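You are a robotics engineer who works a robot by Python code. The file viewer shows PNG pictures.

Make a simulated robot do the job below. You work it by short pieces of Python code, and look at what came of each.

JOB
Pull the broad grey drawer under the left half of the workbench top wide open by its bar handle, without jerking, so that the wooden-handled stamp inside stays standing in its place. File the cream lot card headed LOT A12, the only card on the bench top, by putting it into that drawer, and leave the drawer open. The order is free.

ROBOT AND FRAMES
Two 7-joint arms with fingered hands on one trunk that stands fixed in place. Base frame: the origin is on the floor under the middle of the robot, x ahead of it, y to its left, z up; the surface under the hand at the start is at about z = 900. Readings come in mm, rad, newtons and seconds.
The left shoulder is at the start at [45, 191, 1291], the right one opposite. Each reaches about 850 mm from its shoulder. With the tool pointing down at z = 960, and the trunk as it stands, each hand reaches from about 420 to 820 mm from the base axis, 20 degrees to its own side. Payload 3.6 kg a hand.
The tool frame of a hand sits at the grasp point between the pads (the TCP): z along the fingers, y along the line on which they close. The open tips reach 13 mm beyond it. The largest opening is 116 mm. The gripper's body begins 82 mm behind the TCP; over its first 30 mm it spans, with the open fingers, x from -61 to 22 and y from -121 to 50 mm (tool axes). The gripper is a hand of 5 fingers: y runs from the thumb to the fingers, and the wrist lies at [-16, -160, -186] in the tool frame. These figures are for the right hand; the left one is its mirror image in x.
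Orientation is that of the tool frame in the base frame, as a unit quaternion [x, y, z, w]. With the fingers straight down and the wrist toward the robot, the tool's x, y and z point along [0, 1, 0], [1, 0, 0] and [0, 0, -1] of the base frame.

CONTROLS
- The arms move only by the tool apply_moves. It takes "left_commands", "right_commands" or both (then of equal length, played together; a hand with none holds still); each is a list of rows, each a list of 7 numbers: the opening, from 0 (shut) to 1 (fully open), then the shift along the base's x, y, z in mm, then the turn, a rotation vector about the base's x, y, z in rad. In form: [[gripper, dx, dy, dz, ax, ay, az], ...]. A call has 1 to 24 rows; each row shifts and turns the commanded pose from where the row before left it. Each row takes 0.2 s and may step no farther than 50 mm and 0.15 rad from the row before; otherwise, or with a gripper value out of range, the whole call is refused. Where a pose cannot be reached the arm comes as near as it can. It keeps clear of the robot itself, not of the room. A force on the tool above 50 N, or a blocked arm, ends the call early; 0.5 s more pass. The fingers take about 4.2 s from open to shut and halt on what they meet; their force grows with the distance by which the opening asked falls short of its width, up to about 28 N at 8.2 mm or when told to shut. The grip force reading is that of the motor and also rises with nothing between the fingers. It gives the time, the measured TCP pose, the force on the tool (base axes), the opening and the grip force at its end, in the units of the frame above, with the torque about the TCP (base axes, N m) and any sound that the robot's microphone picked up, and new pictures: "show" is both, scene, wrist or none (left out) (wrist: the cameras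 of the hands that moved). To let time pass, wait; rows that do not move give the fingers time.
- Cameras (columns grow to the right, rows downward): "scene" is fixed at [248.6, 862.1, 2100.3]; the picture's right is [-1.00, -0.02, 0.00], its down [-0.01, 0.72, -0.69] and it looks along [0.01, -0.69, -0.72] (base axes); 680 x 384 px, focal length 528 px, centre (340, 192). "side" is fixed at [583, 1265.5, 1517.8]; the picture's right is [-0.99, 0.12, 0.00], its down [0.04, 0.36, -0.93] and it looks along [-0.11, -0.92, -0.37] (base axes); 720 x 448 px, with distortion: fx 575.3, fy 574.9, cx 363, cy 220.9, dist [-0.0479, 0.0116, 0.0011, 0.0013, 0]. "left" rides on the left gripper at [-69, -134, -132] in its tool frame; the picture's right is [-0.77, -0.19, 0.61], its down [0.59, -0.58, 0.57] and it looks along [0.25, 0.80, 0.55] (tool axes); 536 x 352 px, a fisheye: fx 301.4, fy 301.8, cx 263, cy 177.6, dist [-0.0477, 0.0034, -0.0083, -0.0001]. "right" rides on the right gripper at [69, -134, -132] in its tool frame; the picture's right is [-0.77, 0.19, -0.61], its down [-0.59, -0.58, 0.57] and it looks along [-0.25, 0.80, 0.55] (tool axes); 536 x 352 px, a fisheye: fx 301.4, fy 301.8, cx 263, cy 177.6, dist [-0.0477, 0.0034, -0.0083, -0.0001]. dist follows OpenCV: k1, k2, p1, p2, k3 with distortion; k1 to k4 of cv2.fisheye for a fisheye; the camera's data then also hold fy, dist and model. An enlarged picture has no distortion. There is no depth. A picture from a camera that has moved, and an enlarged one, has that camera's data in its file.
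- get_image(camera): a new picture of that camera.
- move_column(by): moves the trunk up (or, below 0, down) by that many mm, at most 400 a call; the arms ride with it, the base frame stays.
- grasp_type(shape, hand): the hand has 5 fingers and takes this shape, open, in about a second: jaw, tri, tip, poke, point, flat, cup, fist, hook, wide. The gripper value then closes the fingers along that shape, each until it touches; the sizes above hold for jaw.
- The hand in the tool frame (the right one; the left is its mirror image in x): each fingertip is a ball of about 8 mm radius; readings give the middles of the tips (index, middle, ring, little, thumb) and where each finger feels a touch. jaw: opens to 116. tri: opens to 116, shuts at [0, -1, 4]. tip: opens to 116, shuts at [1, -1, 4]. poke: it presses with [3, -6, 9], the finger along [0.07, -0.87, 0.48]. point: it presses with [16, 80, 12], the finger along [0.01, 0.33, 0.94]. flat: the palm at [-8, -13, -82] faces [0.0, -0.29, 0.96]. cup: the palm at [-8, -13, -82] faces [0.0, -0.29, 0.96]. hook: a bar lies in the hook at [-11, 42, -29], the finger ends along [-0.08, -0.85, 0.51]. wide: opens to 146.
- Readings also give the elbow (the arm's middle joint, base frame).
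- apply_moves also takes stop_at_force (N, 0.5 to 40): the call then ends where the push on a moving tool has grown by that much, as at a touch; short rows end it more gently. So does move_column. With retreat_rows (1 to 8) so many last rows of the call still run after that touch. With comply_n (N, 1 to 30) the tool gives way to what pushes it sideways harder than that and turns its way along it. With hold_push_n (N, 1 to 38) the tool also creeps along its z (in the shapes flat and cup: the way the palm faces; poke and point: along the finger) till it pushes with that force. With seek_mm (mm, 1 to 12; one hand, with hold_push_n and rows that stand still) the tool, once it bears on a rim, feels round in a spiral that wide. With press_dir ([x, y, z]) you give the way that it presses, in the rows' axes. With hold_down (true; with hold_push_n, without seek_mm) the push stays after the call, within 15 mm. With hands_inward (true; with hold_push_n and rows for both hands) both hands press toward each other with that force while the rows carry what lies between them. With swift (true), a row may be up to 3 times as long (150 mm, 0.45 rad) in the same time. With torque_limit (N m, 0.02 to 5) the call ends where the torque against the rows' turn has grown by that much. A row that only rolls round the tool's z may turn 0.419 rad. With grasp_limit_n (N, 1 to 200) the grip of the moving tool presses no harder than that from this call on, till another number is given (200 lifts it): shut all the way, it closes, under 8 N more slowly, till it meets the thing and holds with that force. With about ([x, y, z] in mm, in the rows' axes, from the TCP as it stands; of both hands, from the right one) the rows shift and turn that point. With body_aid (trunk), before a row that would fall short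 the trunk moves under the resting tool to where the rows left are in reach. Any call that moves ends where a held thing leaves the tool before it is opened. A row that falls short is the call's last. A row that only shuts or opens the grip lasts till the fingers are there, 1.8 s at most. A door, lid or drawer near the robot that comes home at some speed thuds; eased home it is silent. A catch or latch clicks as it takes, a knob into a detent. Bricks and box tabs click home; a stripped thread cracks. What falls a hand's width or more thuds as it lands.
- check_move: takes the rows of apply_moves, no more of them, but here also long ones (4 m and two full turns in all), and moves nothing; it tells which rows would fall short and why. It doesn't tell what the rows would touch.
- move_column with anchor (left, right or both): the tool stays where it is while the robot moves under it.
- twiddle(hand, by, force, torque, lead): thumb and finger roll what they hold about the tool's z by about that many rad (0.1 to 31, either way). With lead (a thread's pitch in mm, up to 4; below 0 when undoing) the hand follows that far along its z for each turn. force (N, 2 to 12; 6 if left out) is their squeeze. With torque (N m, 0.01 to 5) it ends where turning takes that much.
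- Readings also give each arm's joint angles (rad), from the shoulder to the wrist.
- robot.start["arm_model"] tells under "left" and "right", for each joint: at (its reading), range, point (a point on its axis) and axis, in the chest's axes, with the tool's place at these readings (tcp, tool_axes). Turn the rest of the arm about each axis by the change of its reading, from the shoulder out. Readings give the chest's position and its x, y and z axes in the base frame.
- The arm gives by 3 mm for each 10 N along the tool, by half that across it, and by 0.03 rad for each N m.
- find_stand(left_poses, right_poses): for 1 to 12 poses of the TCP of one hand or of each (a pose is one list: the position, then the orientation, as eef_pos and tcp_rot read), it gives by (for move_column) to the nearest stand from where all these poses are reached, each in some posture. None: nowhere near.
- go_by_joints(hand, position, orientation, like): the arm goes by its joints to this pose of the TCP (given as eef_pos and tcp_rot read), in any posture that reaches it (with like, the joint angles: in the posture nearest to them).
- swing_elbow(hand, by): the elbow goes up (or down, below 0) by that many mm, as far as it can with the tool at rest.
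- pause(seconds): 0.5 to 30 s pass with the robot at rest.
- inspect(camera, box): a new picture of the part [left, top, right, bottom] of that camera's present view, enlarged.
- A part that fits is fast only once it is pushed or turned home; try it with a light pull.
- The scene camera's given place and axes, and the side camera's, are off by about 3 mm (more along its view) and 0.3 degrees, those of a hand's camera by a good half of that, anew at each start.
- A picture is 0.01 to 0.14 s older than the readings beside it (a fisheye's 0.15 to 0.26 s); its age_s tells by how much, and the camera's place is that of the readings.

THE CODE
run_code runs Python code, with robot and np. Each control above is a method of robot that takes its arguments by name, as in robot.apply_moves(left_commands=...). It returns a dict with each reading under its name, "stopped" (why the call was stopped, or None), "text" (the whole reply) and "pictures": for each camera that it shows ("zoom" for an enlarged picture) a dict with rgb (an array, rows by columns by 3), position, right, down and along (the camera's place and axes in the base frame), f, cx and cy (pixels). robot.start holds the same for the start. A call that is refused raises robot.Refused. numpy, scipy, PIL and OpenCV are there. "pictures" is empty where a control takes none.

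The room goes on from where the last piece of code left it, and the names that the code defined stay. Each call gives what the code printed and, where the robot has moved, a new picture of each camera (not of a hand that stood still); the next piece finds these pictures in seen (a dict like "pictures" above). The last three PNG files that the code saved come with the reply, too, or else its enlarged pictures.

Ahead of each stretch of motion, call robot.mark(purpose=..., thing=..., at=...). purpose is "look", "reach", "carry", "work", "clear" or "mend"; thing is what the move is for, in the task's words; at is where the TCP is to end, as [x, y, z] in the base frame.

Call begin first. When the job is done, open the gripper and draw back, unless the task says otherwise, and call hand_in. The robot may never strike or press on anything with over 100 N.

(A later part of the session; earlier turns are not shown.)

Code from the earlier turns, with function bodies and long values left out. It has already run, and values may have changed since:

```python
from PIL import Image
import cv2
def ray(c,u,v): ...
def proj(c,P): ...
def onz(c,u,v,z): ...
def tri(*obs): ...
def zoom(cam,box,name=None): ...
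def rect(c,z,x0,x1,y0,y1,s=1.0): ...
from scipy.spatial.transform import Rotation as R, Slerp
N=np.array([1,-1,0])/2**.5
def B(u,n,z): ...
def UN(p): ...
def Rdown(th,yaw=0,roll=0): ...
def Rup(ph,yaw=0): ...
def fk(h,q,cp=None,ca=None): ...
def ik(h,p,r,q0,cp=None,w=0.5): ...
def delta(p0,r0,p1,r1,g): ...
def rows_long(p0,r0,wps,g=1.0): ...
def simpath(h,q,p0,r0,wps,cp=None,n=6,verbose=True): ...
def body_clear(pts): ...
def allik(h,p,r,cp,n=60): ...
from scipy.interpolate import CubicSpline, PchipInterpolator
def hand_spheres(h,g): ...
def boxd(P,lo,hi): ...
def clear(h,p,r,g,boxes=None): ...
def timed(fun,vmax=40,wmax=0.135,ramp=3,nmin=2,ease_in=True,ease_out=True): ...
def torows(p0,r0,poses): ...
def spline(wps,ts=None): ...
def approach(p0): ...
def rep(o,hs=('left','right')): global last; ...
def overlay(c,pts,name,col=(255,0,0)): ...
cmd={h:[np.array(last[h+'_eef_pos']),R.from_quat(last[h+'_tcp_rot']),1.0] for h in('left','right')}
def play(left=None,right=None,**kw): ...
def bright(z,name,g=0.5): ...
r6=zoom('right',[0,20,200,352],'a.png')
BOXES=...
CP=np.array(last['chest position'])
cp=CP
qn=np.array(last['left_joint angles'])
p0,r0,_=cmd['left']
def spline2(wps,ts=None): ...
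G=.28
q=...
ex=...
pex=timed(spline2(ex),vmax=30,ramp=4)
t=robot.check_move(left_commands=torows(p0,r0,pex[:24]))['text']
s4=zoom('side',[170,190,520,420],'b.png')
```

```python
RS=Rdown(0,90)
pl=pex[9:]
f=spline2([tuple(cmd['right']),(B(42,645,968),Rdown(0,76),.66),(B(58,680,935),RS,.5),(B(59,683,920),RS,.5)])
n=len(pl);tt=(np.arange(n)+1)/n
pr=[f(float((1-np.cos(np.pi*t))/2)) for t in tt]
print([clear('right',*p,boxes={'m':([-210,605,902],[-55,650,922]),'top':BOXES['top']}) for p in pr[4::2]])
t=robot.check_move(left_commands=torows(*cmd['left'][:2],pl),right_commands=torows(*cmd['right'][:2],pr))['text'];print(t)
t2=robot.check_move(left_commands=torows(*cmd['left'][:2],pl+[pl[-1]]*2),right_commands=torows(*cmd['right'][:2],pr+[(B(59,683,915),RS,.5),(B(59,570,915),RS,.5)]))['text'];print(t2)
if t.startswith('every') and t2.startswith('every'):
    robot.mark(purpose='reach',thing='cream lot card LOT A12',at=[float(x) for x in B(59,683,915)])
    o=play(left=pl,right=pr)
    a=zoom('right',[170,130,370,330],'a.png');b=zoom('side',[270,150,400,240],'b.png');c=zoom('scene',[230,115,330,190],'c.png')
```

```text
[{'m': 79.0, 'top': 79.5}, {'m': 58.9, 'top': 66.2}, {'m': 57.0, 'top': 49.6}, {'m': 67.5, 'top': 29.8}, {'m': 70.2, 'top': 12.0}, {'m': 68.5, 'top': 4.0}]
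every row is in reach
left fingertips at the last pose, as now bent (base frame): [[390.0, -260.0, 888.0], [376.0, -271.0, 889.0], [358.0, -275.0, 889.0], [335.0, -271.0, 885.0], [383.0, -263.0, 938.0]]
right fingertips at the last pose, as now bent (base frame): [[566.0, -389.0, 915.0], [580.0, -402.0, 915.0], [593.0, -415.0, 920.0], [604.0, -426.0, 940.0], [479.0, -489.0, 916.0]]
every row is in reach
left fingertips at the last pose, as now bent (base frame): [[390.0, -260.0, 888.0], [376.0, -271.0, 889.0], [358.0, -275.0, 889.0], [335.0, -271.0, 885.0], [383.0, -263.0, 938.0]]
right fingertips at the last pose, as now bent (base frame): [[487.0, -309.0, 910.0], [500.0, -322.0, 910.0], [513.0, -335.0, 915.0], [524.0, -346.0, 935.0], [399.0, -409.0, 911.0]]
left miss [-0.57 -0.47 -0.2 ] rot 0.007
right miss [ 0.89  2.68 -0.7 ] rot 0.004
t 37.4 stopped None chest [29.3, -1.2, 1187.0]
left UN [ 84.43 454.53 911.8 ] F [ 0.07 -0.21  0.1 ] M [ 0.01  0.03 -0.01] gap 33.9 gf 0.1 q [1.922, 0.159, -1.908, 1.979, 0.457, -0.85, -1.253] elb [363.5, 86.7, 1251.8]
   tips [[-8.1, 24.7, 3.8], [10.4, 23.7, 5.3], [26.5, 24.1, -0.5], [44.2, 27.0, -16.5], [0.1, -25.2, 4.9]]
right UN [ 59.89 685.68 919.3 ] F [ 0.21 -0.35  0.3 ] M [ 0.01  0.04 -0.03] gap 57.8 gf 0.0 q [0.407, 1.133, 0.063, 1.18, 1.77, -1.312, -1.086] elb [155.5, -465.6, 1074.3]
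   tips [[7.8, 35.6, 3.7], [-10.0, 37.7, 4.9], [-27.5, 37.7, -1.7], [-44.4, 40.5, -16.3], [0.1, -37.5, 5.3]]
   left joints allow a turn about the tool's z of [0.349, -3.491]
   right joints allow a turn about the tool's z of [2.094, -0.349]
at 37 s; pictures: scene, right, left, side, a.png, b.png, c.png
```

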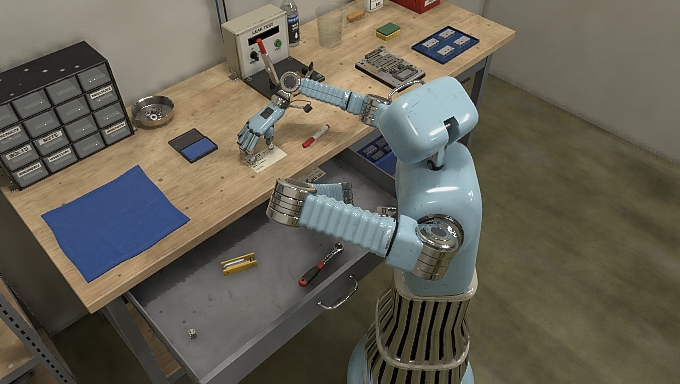

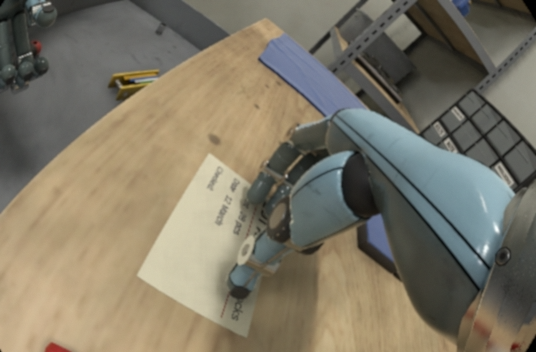

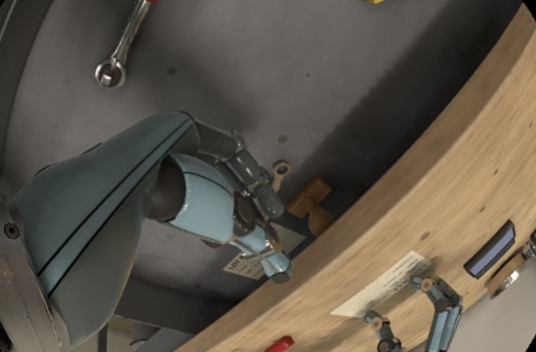

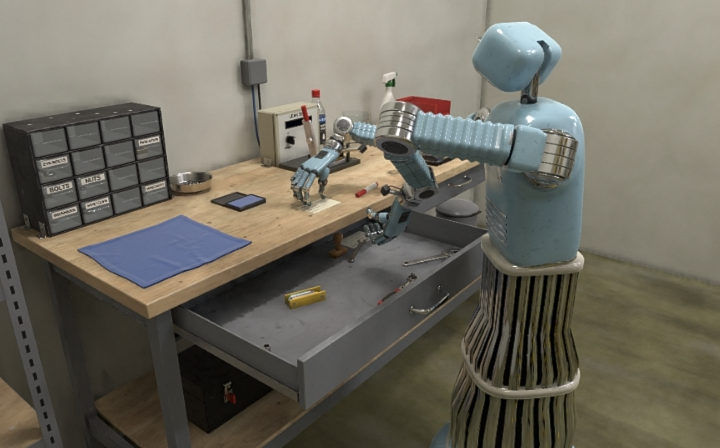

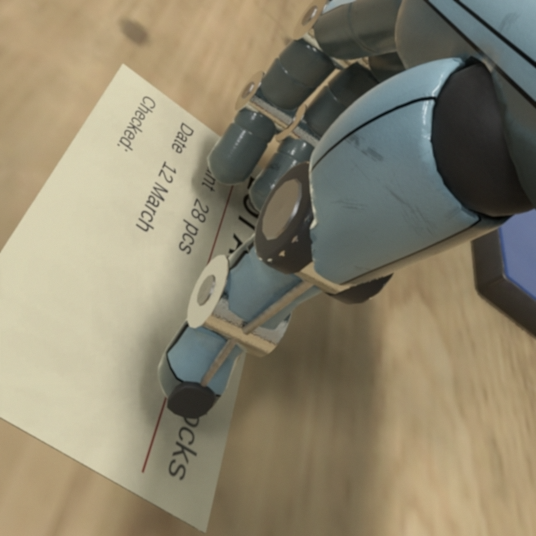

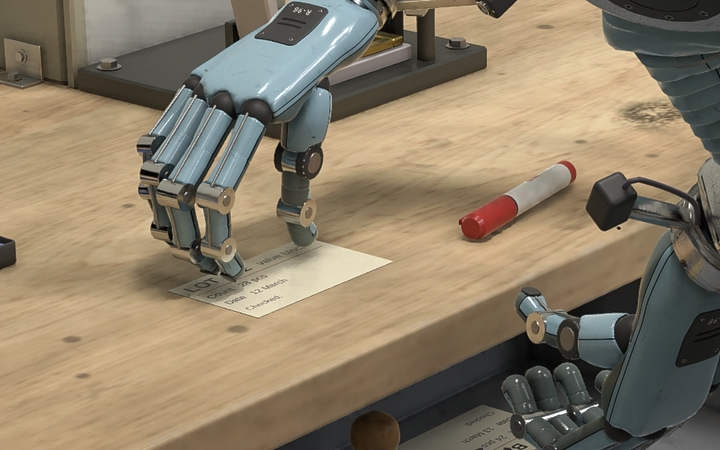

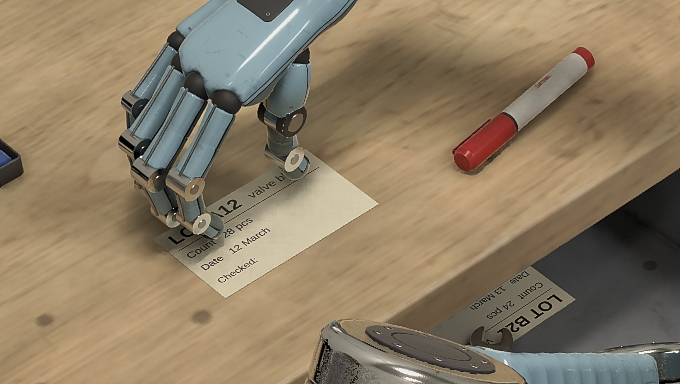

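```python
er=zoom('right',[20,60,260,300],'a.png');el=zoom('left',[270,170,450,350],'b.png')
def drawlines(c,segs,name,g=1):
    im=(255*(c['rgb']/255.)**g).astype(np.uint8).copy()
    for a_,b_,col in segs:
        uv=proj(c,[np.array(a_)*(1-t)+np.array(b_)*t for t in np.linspace(0,1,25)])
        for u,v in uv:
            if abs(u)<5000 and abs(v)<5000: cv2.circle(im,(int(round(u)),int(round(v))),1,col,-1)
    Image.fromarray(im).save(name)
EDGE=[(B(-100,546,902),B(250,546,902),(255,0,0)),(B(-100,546,862),B(250,546,862),(0,0,255)),(B(-4,630,902.5),B(122.5,630,902.5),(0,160,0))]
drawlines(er,EDGE,'a.png');drawlines(el,EDGE,'b.png')
```

```text
at 37 s; pictures: a.png, b.png
```

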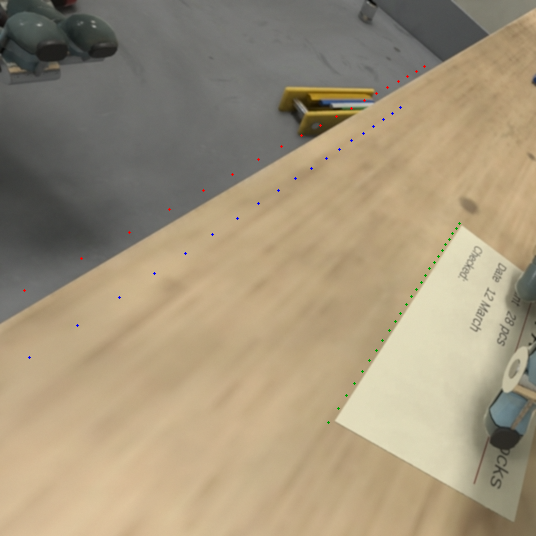

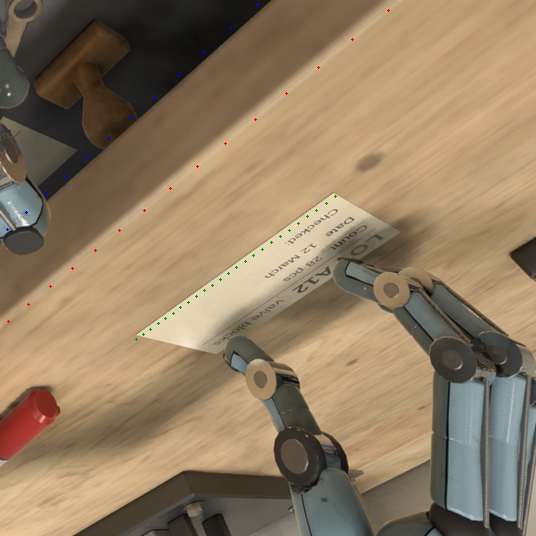

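```python
for A,Bq in [((461,226),(335,193)),((335,421),(135,334))]:
    p,e=tri((er,*A),(el,*Bq));print(UN(p),e)
for z in (900,902,904): print(z,[UN(onz(er,*q,z))[:2] for q in [(0,324),(200,204),(443,62)]],[UN(onz(el,*q,z))[:2] for q in [(0,322),(200,157),(390,0)]],[UN(onz(er,*q,z))[:2] for q in [(461,226),(335,421),(514,521)]])
print([UN(onz(el,*q,863)) for q in [(50,194),(272,0)]])
```

```text
[123.21 631.7  900.9 ] [0.4, 0.4]
[ -2.85 631.1  900.4 ] [1.2, 1.2]
900 [array([-21.16, 549.41]), array([ 41.57, 548.86]), array([283.88, 549.28])] [array([-17.45, 545.87]), array([107.37, 545.67]), array([194.59, 545.42])] [array([124.91, 631.97]), array([ -1.65, 631.9 ]), array([ -1.26, 708.05])]
902 [array([-21.85, 550.29]), array([ 40.06, 549.75]), array([279.19, 550.17])] [array([-14.66, 542.87]), array([108.39, 542.68]), array([194.38, 542.43])] [array([122.31, 631.77]), array([ -2.59, 631.7 ]), array([ -2.21, 706.85])]
904 [array([-22.53, 551.18]), array([ 38.55, 550.64]), array([274.49, 551.05])] [array([-11.86, 539.88]), array([109.42, 539.68]), array([194.17, 539.44])] [array([119.7 , 631.57]), array([ -3.53, 631.5 ]), array([ -3.16, 705.65])]
[array([ 33.16, 546.79, 863.  ]), array([167.44, 549.37, 863.  ])]
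at 37 s; pictures: none, as the robot has not moved
```

```python
robot.mark(purpose='work',thing='cream lot card LOT A12 (slide it to the bench edge)',at=[float(x) for x in B(59,572,913)])
k=np.arange(15)+.5
v=np.minimum(np.sin(np.pi/2*np.minimum(k/4,1)),np.sin(np.pi/2*np.minimum((15-k)/4,1)))
s=np.r_[np.zeros(5),np.cumsum(v)/v.sum()*111]
o=play(right=[(B(59,683-x,920),RS,.5) for x in s],hold_push_n=4)
print(o['text'][:300])
a=zoom('right',[90,110,310,350],'a.png');b=zoom('left',[220,170,420,350],'b.png');c=zoom('side',[290,160,420,250],'c.png')
```

```text
right miss [ 0.33  4.5  -5.2 ] rot 0.011
t 41.8 stopped None chest [29.0, -1.1, 1187.0]
right UN [ 59.33 576.5  914.8 ] F [0.35 1.2  4.2 ] M [ 0.04  0.12 -0.09] gap 58.9 gf 0.1 q [-0.023, 1.131, 0.251, 1.758, 1.731, -1.131, -0.805] elb [56.8, -479.0, 1057.4]
   tips [[7.6, 37.3, 5.2], [-8.8, 36.7, 5.0], [-27.5, 37.7, -1.7], [-44.4, 40.5, -16.3], [0.1, -37.5, 5.3]]
   right_touch [[13.1, 37.5, 14.2], None, None, None, [-0.1, -37.3, 12.7]]
   right joints allow a turn about the tool's z of [1.745, -1.396]
time_s: 41.8
left_eef_pos: [380.8, -261.9, 911.7]
left_tcp_rot: [0.195, -0.667, 0.69, -0.204]
left_ft_force: [-0.4, 0.7, -0.5]
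left_moment: [0.0, -0.03, 0.0]
left_finger_gap: 33.9
left_grip_force: 0.1
left_shape: jaw
left_fingertips: [[-8.1, 24.7, 3.8], [10.4, 23.7, 5.3], [26.5, 24.1, -0.5], [44.2,
at 42 s; pictures: scene, right, side, a.png, b.png, c.png
```

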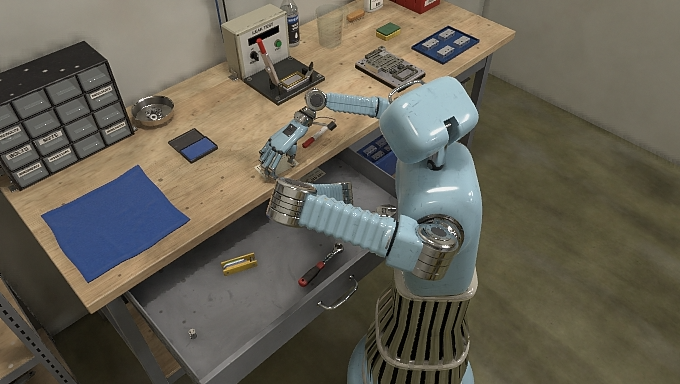

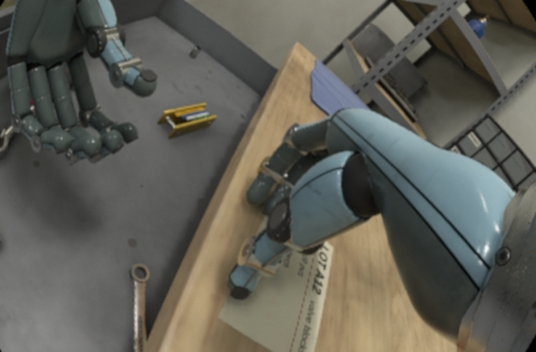

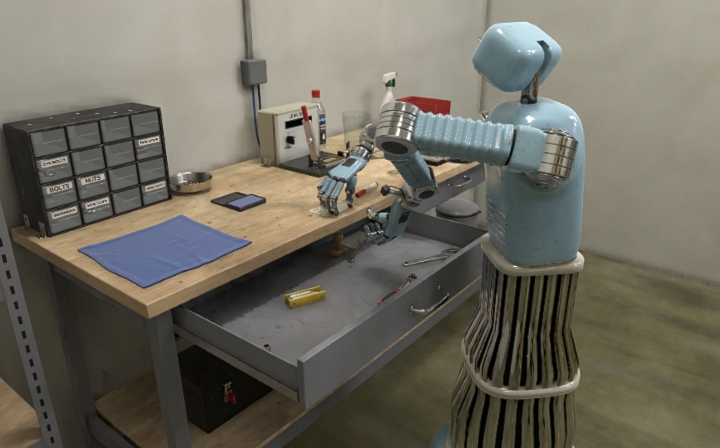

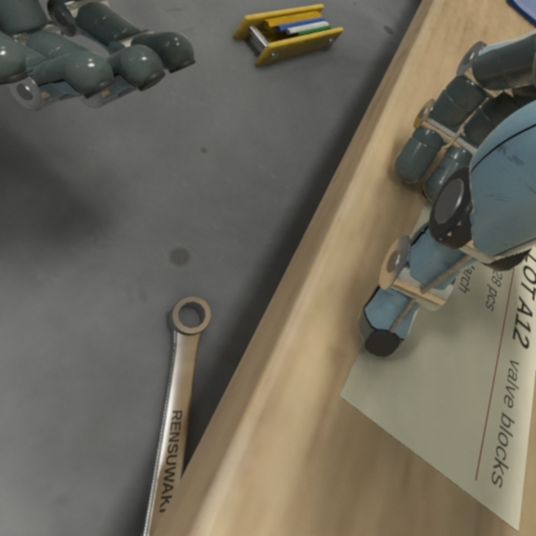

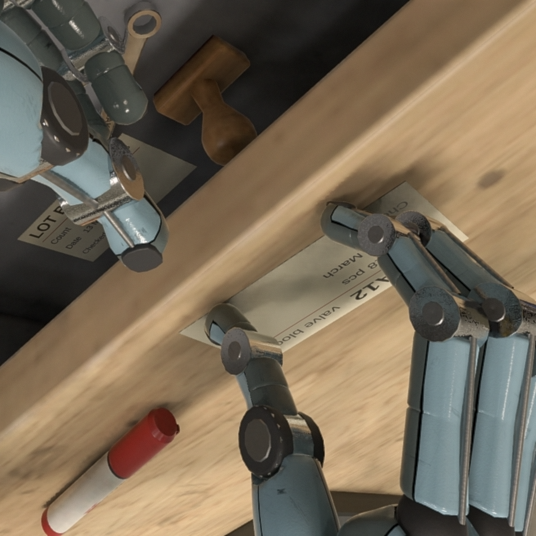

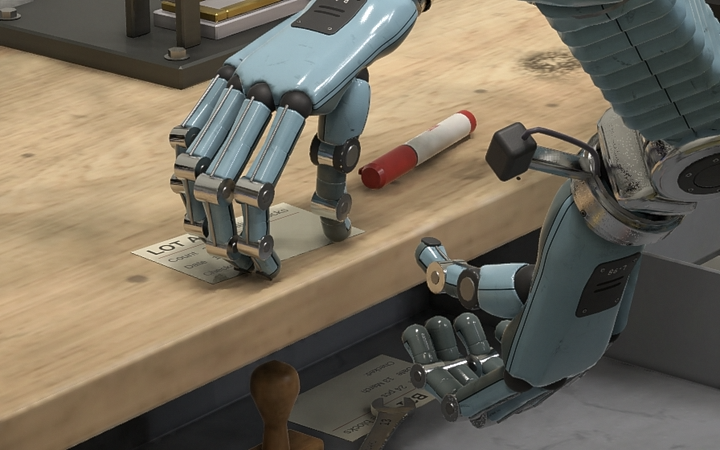

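```python
ZT=900.7
print([UN(onz(a,*q,ZT)) for q in [(341,396),(518,530)]])
print([UN(onz(b,*q,ZT)) for q in [(181,332),(405,182),(468,238)]])
print([UN(onz(c,*q,ZT+1.5)) for q in [(364,231),(212,284),(131,252)]])
th=zoom('side',[335,190,360,210],'a.png');ix=zoom('side',[320,198,345,218],'b.png');tl=zoom('left',[285,265,335,315],'c.png')
```

```text
[array([ -1.41, 570.51, 900.7 ]), array([-10.39, 645.18, 900.7 ])]
[array([ -1.39, 571.83, 900.7 ]), array([122.32, 586.98, 900.7 ]), array([113.36, 661.2 , 900.7 ])]
[array([ -4.49, 572.59, 902.2 ]), array([122.78, 586.38, 902.2 ]), array([112.63, 661.5 , 902.2 ])]
at 42 s; pictures: a.png, b.png, c.png
```

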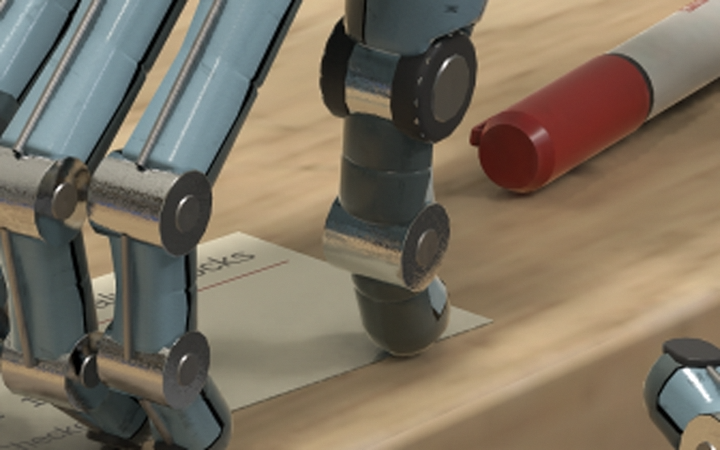

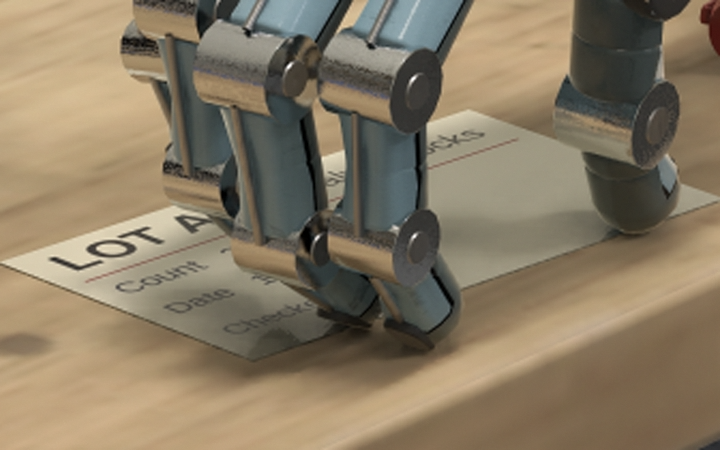

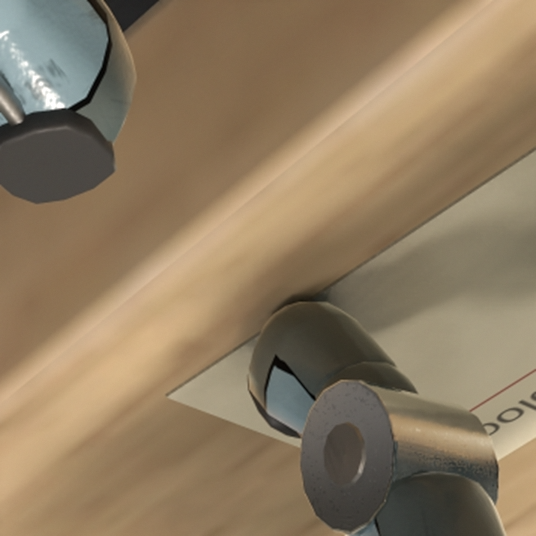

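```python
RT=Rdown(4,90);TH=np.array([0.1,-37.5,5.3])
def thumb_at(u,n,z): return B(u,n,z)-RT.apply(TH)
robot.mark(purpose='mend',thing='cream lot card LOT A12 (slipped under the fingernail; set the thumb pad on it)',at=[float(x) for x in thumb_at(56,622,910)])
f=spline2([tuple(cmd['right']),(thumb_at(25,580,917),Rdown(1,90),.5),(thumb_at(50,614,918),RT,.5),(thumb_at(56,622,912.5),RT,.5)])
o=play(right=timed(f,vmax=16,ramp=3))
print('thumb',UN(np.array(o['right_eef_pos'])+R.from_quat(o['right_tcp_rot']).apply(o['right_fingertips'][4])))
a=zoom('right',[90,110,310,350],'a.png');b=zoom('left',[220,170,420,350],'b.png')
```

```text
right miss [ 0.23 -2.32 -4.4 ] rot 0.016
t 43.7 stopped None chest [29.3, -1.2, 1187.0]
right UN [ 93.27 619.78 916.  ] F [ 0.57  0.71 -0.1 ] M [-0.01 -0.05  0.02] gap 58.8 gf 0.0 q [0.215, 1.089, 0.134, 1.518, 1.758, -1.183, -0.908] elb [113.8, -468.0, 1047.6]
   tips [[7.6, 37.3, 5.2], [-10.2, 36.9, 3.8], [-27.5, 37.7, -1.7], [-44.4, 40.5, -16.3], [0.1, -37.5, 5.3]]
   right joints allow a turn about the tool's z of [1.92, -0.873]
thumb [ 56.17 619.96 908.36]
at 44 s; pictures: scene, right, side, a.png, b.png
```

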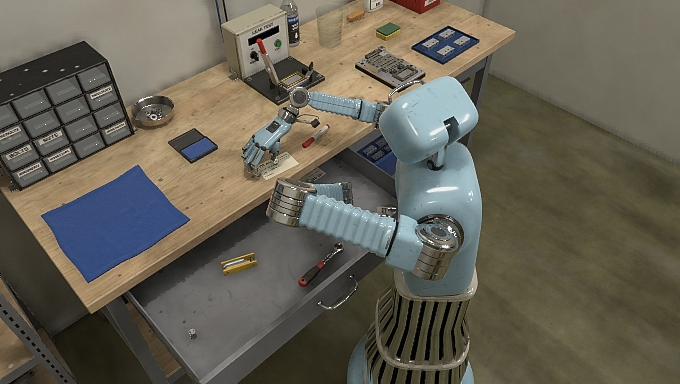

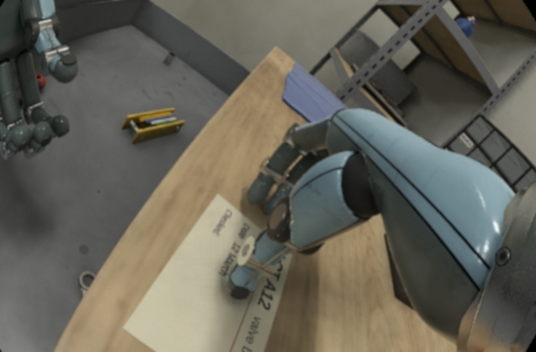

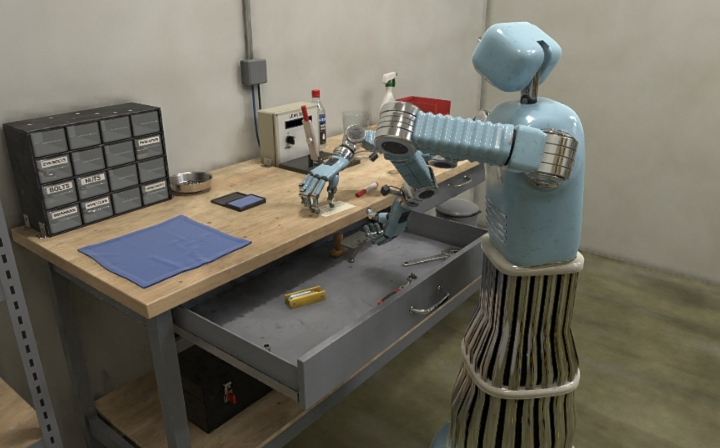

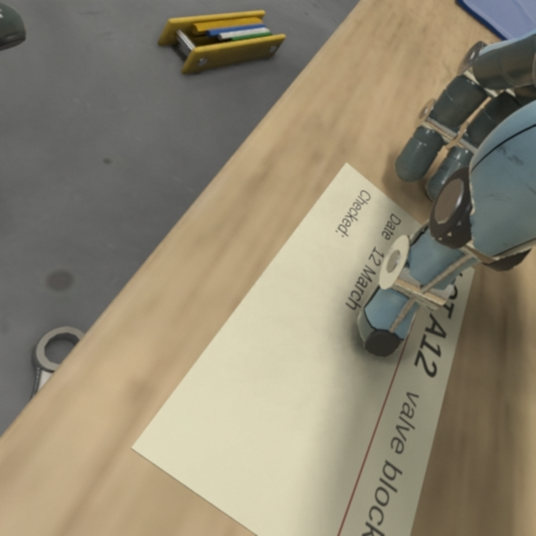

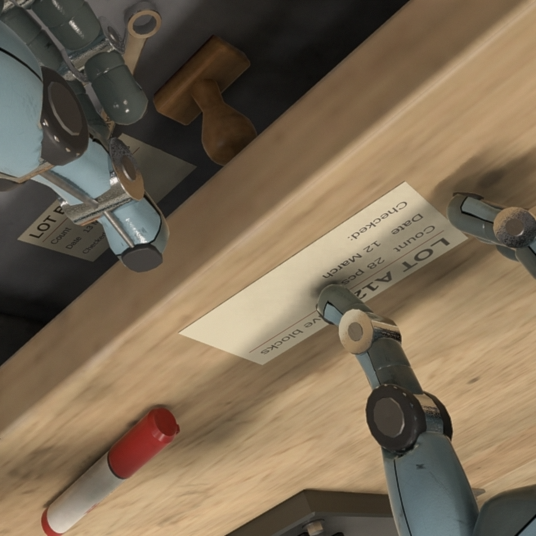

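```python
robot.mark(purpose='work',thing='cream lot card LOT A12 (slide it to the bench edge)',at=[float(x) for x in thumb_at(56,562,908.5)])
k=np.arange(10)+.5
v=np.minimum(np.sin(np.pi/2*np.minimum(k/3,1)),np.sin(np.pi/2*np.minimum((10-k)/3,1)))
s=np.r_[np.zeros(3),np.cumsum(v)/v.sum()*58]
pc=cmd['right'][0]
o=play(right=[(pc-N*x,RT,.5) for x in s],hold_push_n=3)
print('thumb',UN(np.array(o['right_eef_pos'])+R.from_quat(o['right_tcp_rot']).apply(o['right_fingertips'][4])))
a=zoom('right',[90,110,310,350],'a.png');b=zoom('left',[220,170,420,350],'b.png');c=zoom('side',[290,160,420,250],'c.png')
```

```text
right miss [ 0.37 -1.6  -5.2 ] rot 0.016
t 46.7 stopped None chest [29.1, -1.1, 1187.0]
right UN [ 93.41 562.5  915.2 ] F [0.57 1.56 2.8 ] M [-0.01 -0.13  0.06] gap 57.9 gf 0.1 q [0.033, 1.086, 0.199, 1.785, 1.709, -1.098, -0.768] elb [68.1, -470.2, 1041.7]
   tips [[7.6, 37.3, 5.2], [-10.2, 36.9, 3.8], [-27.5, 37.7, -1.7], [-44.4, 40.5, -16.3], [-0.6, -37.7, 4.8]]
   right_touch [None, None, None, None, [0.1, -38.7, 12.8]]
   right joints allow a turn about the tool's z of [1.571, -2.443]
thumb [ 56.07 563.42 908.15]
at 47 s; pictures: scene, right, side, a.png, b.png, c.png
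```

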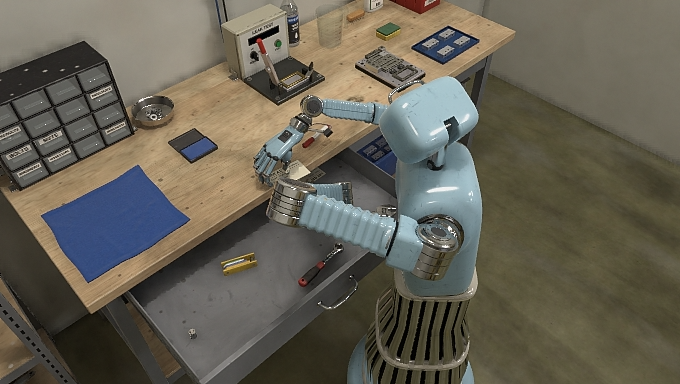

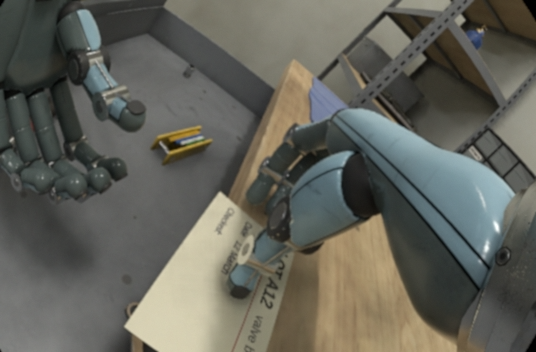

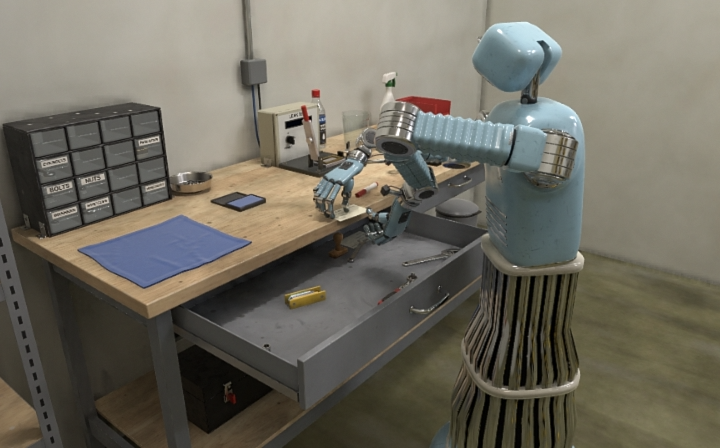

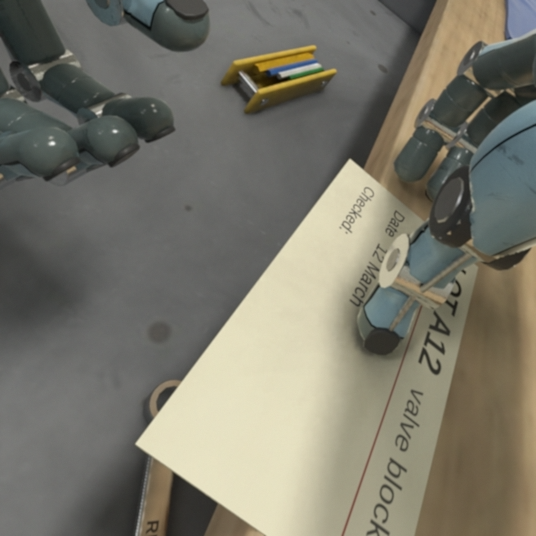

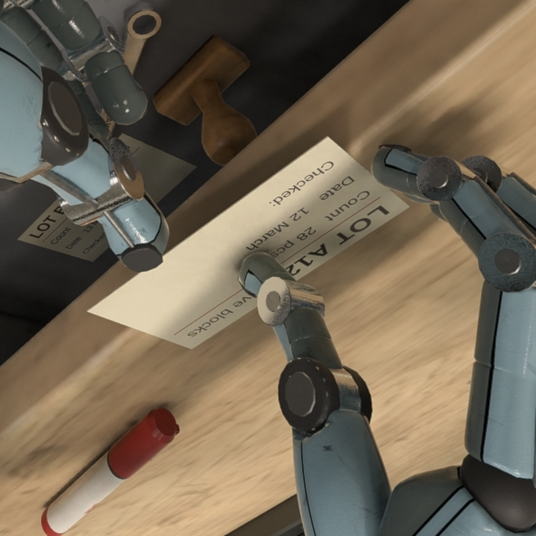

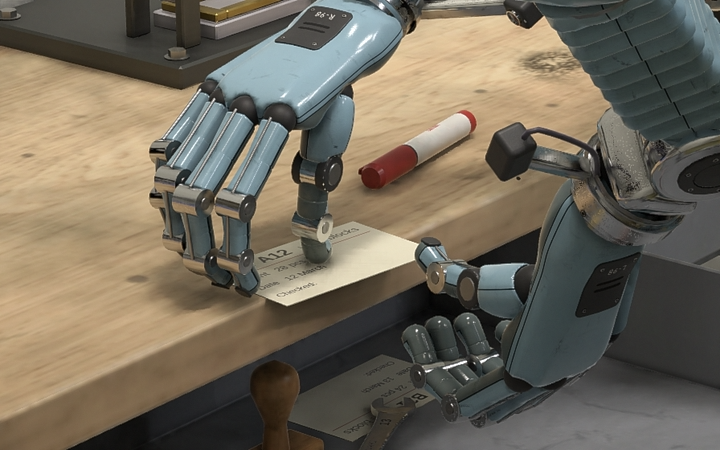

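```python
for A,Bq in [((350,158),(328,136)),((135,443),(86,311))]:
    p,e=tri((a,*A),(b,*Bq));print(UN(p),e)
C=np.array([UN(onz(b,*q,ZT)) for q in [(86,311),(328,136),(410,208),(191,349)]]);print(C,C.mean(0))
RP=Rup(0,-3)
pin_p=B(52,531,900.5)
BOXES['top']=([-1300,547.5,862],[750,1240,900])
print(clear('left',pin_p,RP,.2),clear('left',pin_p,RP,0))
fl=spline2([tuple(cmd['left']),(B(60,490,902),Rup(0,-5),.26),(B(53,515,900.5),RP,.22),(pin_p,RP,.2)])
pr0=cmd['right'][0]
fr=spline2([tuple(cmd['right']),(pr0+B(0,0,14),RT,.5),(pr0+B(-35,25,60),RT,.5),(pr0+B(-130,70,105),RT,.5)])
n=14
e_=lambda t:float((1-np.cos(np.pi*np.clip(t,0,1)))/2)
pr=[fr(e_((i+1)/10)) for i in range(n)]
pl=[fl(e_((i+1-4)/10)) for i in range(n)]
more=[(B(55,520,915),RP,0.),(B(100,440,915),Rup(10,-5),0.),(B(175,420,795),Rup(40,-7),0.)]
print(robot.check_move(left_commands=torows(*cmd['left'][:2],pl+more),right_commands=torows(*cmd['right'][:2],pr+[pr[-1]]*3))['text'])
```

```text
[123.64 528.79 902.06] [0.5, 0.5]
[ -1.07 513.31 901.75] [0.4, 0.4]
[[ -2.51 514.15 900.7 ]
 [123.02 529.97 900.7 ]
 [112.93 606.32 900.7 ]
 [-11.88 589.31 900.7 ]] [ 55.39 559.94 900.7 ]
{'top': 2.0, 'front': 197.4, 'bar': 257.4, 'floor': 81.7, 'ratchet': 122.2, 'hex': 229.6, 'stamp': 40.1} {'top': 2.0, 'front': 197.4, 'bar': 257.4, 'floor': 86.5, 'ratchet': 122.2, 'hex': 231.0, 'stamp': 49.1}
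every row is in reach
left fingertips at the last pose, as now bent (base frame): [[417.0, -157.0, 774.0], [404.0, -169.0, 774.0], [388.0, -176.0, 778.0], [365.0, -175.0, 786.0], [431.0, -187.0, 812.0]]
right fingertips at the last pose, as now bent (base frame): [[442.0, -440.0, 1016.0], [455.0, -453.0, 1017.0], [467.0, -465.0, 1022.0], [480.0, -476.0, 1037.0], [395.0, -498.0, 1011.0]]
at 47 s; pictures: scene, side
```

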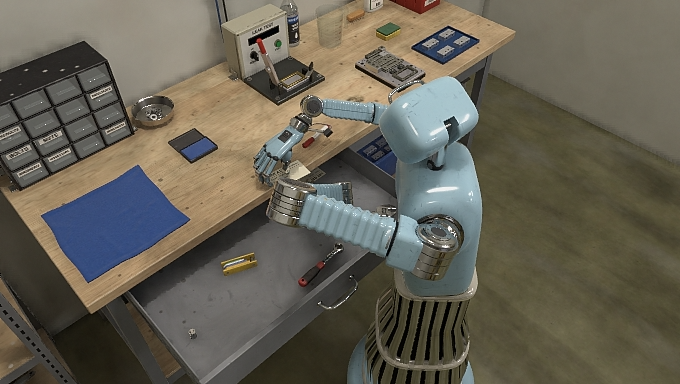

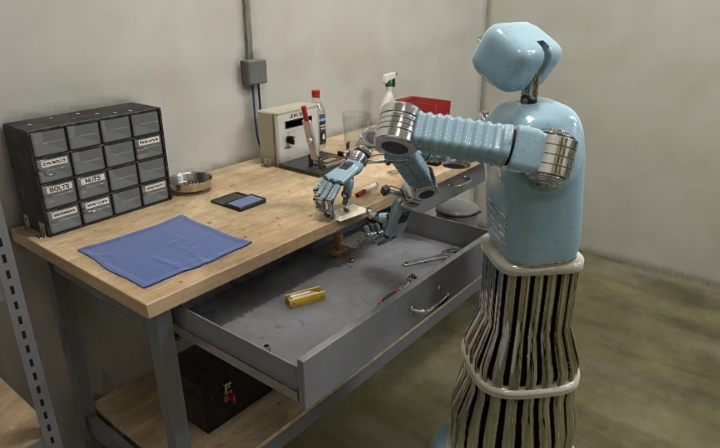

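```python
pin_p=B(50,529.5,900)
fl=spline2([tuple(cmd['left']),(B(58,490,902),Rup(0,-5),.26),(B(51,515,900),RP,.21),(pin_p,RP,.18)])
pl=[fl(e_((i+1-4)/10)) for i in range(n)]
robot.mark(purpose='reach',thing='cream lot card LOT A12 (its overhanging edge)',at=[float(x) for x in pin_p])
o=play(left=pl,right=pr)
print(UN(np.array(o['left_eef_pos'])+R.from_quat(o['left_tcp_rot']).apply(o['left_fingertips'])))
a=zoom('right',[40,110,240,290],'a.png');b=zoom('left',[180,150,400,350],'b.png');c=zoom('side',[300,180,390,240],'c.png')
```

```text
left miss [-1.28 -2.21  0.  ] rot 0.006
right miss [-0.04  0.5  -2.  ] rot 0.005
t 50.1 stopped None chest [28.7, -1.9, 1186.3]
left UN [ 48.72 527.29 900.  ] F [ 0.14 -1.27 -0.4 ] M [-0.01  0.01  0.01] gap 11.4 gf 0.0 q [1.829, -0.072, -1.754, 1.566, 0.74, -0.909, -1.503] elb [346.3, 33.3, 1202.2]
   tips [[-8.1, 17.9, 4.6], [10.7, 19.2, 4.9], [26.7, 19.6, -0.2], [44.3, 22.1, -17.1], [-0.5, -19.5, 5.9]]
right UN [ -36.63  633.   1018.2 ] F [-0.35 -0.35 -0.5 ] M [-0.01  0.01 -0.01] gap 58.3 gf 0.0 q [-0.026, 1.253, 0.564, 1.442, 1.965, -1.461, -0.993] elb [58.0, -495.1, 1101.4]
   tips [[7.6, 37.3, 5.2], [-10.2, 36.9, 3.8], [-27.5, 37.7, -1.7], [-44.4, 40.5, -16.3], [0.0, -38.5, 5.1]]
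   left joints allow a turn about the tool's z of [0.175, -2.443]
   right joints allow a turn about the tool's z of [3.84, -0.698]
[[ 56.61 532.32 882.12]
 [ 37.83 531.55 880.75]
 [ 22.15 525.54 880.3 ]
 [  5.55 507.66 877.77]
 [ 48.81 533.24 919.49]]
at 51 s; pictures: scene, right, left, side, a.png, b.png, c.png
```

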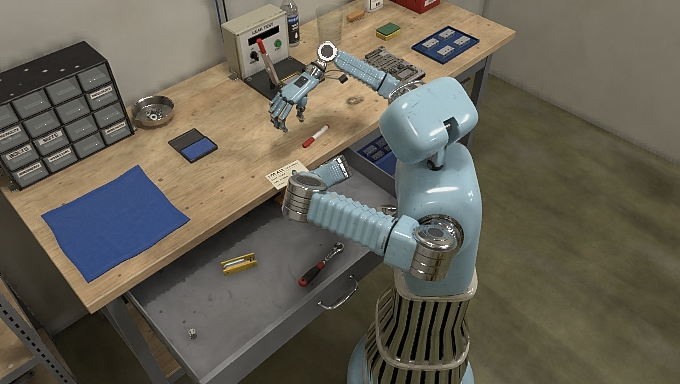

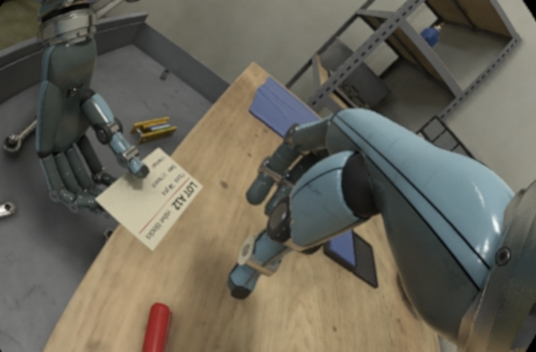

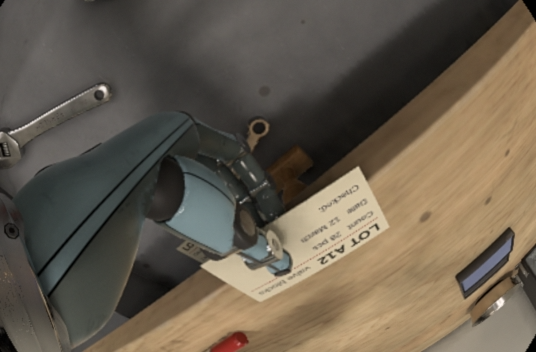

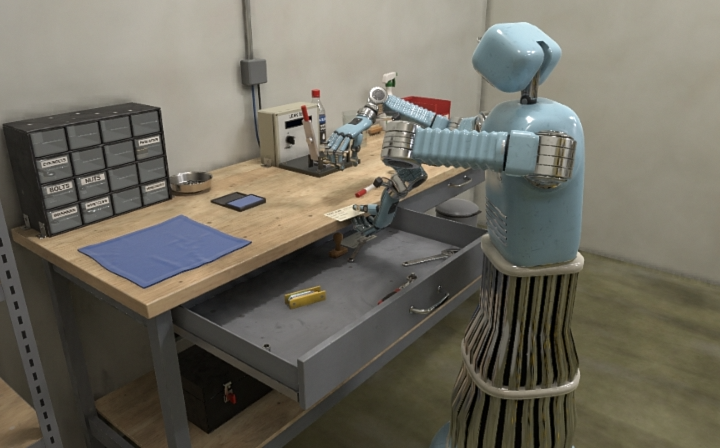

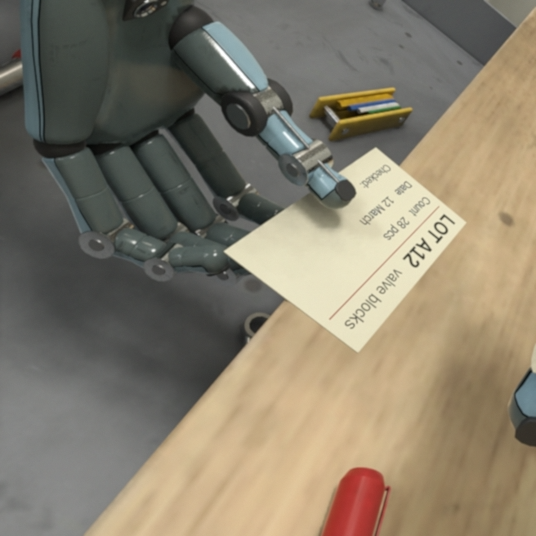

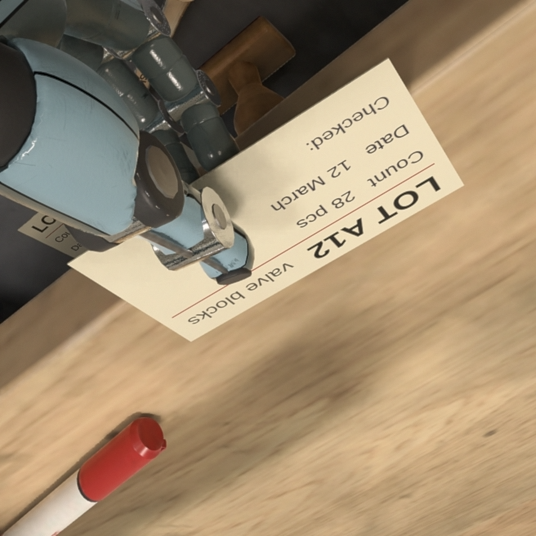

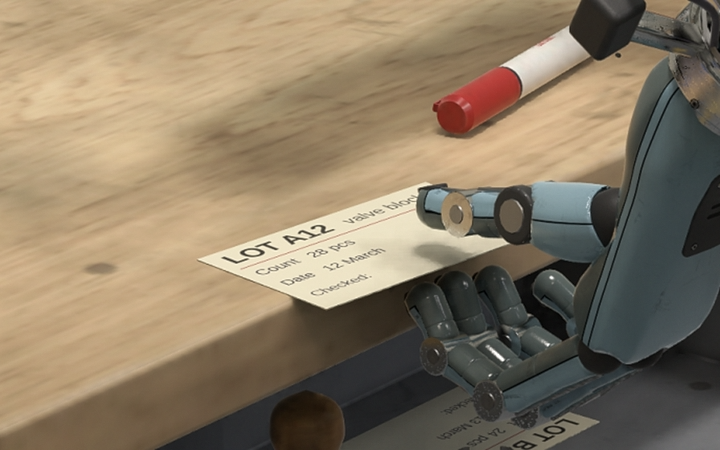

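```python
o=play(left=[(pin_p,RP,0.)],grasp_limit_n=10)
print(UN(np.array(o['left_eef_pos'])+R.from_quat(o['left_tcp_rot']).apply(o['left_fingertips'])))
a=zoom('right',[40,110,240,290],'a.png');b=zoom('left',[180,150,400,350],'b.png');c=zoom('side',[300,180,390,240],'c.png')
```

```text
left miss [-0.86 -1.22  1.5 ] rot 0.004
t 54.0 stopped None chest [28.8, -1.8, 1186.3]
left UN [ 49.14 528.28 901.5 ] F [-0.21  0.21  0.2 ] M [-0.04  0.01 -0.01] gap 1.1 gf 10.0 q [1.829, -0.077, -1.752, 1.559, 0.744, -0.915, -1.499] elb [340.3, 29.9, 1201.8]
   tips [[-7.0, 6.8, 3.6], [9.2, 7.5, 4.6], [26.7, 5.7, 0.4], [43.8, 6.9, -17.5], [0.6, -7.3, 2.2]]
   left_mean force [0.1, -0.11, 0.32]
   left_touch [[-8.4, 0.4, 4.2], None, [27.0, 0.0, -0.9], None, [-0.4, -0.5, 3.1]]
   right_mean force [0.12, 0.05, -0.09]
   left joints allow a turn about the tool's z of [0.175, -2.443]
[[ 55.98 532.22 894.72]
 [ 39.75 532.4  893.96]
 [ 22.48 527.32 895.7 ]
 [  6.31 508.57 894.47]
 [ 48.41 530.46 908.79]]
at 54 s; pictures: scene, left, side, a.png, b.png, c.png
```

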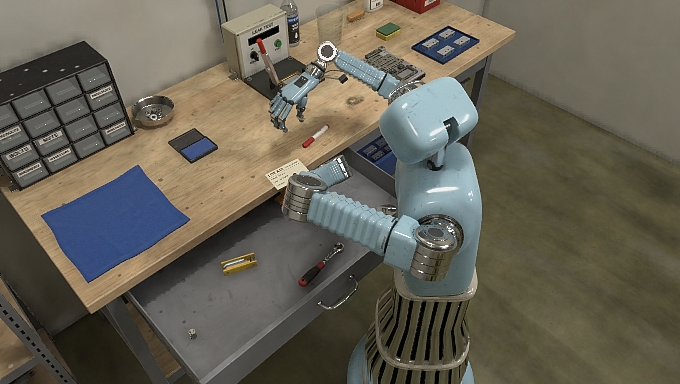

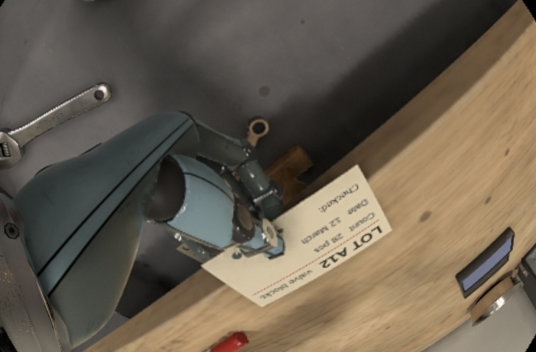

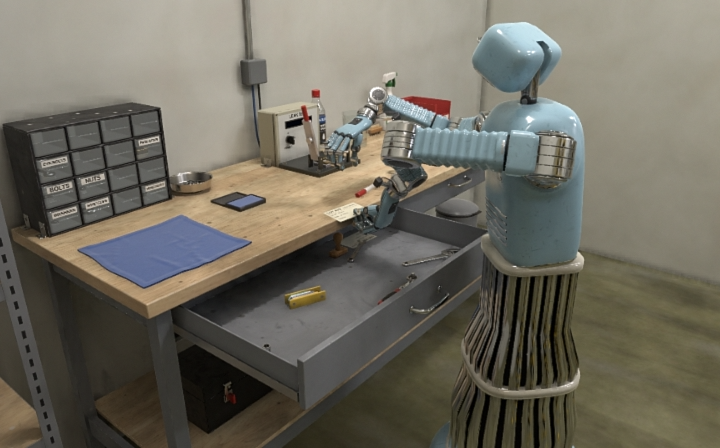

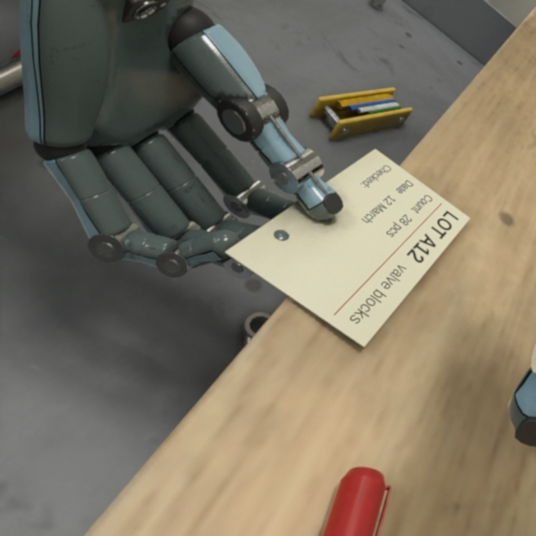

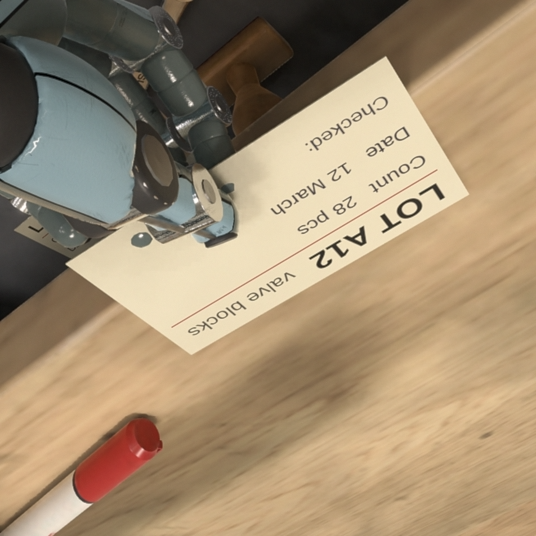

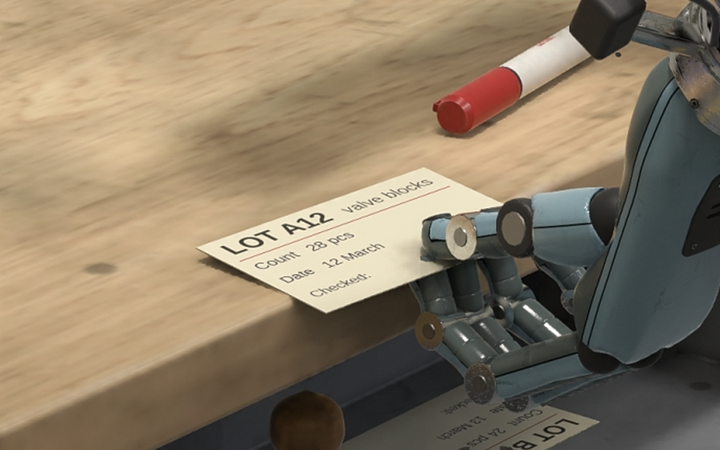

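```python
pl0=np.array(last['left_eef_pos']);rl0=R.from_quat(last['left_tcp_rot'])
CT=[]
for A,Bq in [((225,252),(66,264)),((376,149),(386,57)),((470,217),(469,195)),((363,347),(192,354))]:
    p,e=tri((a,*A),(b,*Bq));CT.append(rl0.inv().apply(p-pl0));print(UN(p),e,CT[-1])
CT=np.array(CT)
p,e=tri((seen['left'],264,91),(s4,371,149),(r6,138,246));print('floor spot',UN(p),e)
p,e=tri((seen['left'],259,128),(s4,372,134),(r6,278,231));print('ring',UN(p),e)
for ph in (35,40,45,50):
  for yaw in (-8,):
    r=Rup(ph,yaw);cz=r.apply(CT)[:,2]
    p=B(165,425,753-cz.min());print(ph,UN(p),cz-cz.min(),UN(p+r.apply(CT)).round().tolist(),clear('left',p,r,.15))
```

```text
[ -2.17 514.81 900.68] [0.7, 0.7] [ 51.94   0.64 -10.86]
[123.56 530.09 899.82] [0.1, 0.1] [-74.41   1.96  -1.95]
[114.69 604.23 906.  ] [0.1, 0.1] [-69.33  -4.36  72.53]
[-10.84 589.78 905.92] [0.8, 0.8] [56.77 -4.74 64.45]
floor spot [111.36 443.5  796.6 ] [48.3, 48.7, 79.7]
ring [ 68.75 537.33 758.6 ] [0.7, 1.8, 1.8]
35 [165.   425.   791.03] [43.73 37.54  0.    4.94] [[115.0, 409.0, 797.0], [239.0, 433.0, 791.0], [225.0, 496.0, 753.0], [101.0, 472.0, 758.0]] {'top': 114.5, 'front': 116.1, 'bar': 139.8, 'floor': 11.5, 'ratchet': -9.6, 'hex': 116.0, 'stamp': 138.8}
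40 [165.   425.   796.28] [49.76 43.04  0.    5.48] [[115.0, 409.0, 803.0], [239.0, 433.0, 796.0], [226.0, 492.0, 753.0], [101.0, 469.0, 758.0]] {'top': 111.4, 'front': 121.1, 'bar': 146.3, 'floor': 17.3, 'ratchet': -4.0, 'hex': 116.0, 'stamp': 137.8}
45 [165.  425.  801.2] [55.42 48.2   0.    5.98] [[115.0, 410.0, 808.0], [239.0, 433.0, 801.0], [226.0, 488.0, 753.0], [102.0, 466.0, 759.0]] {'top': 107.3, 'front': 125.8, 'bar': 152.4, 'floor': 22.9, 'ratchet': 7.2, 'hex': 116.0, 'stamp': 137.0}
50 [165.   425.   805.76] [60.66 53.    0.    6.43] [[115.0, 410.0, 814.0], [239.0, 433.0, 806.0], [227.0, 484.0, 753.0], [103.0, 462.0, 759.0]] {'top': 103.4, 'front': 131.4, 'bar': 155.8, 'floor': 28.2, 'ratchet': 18.1, 'hex': 116.4, 'stamp': 136.2}
at 54 s; pictures: none, as the robot has not moved
```

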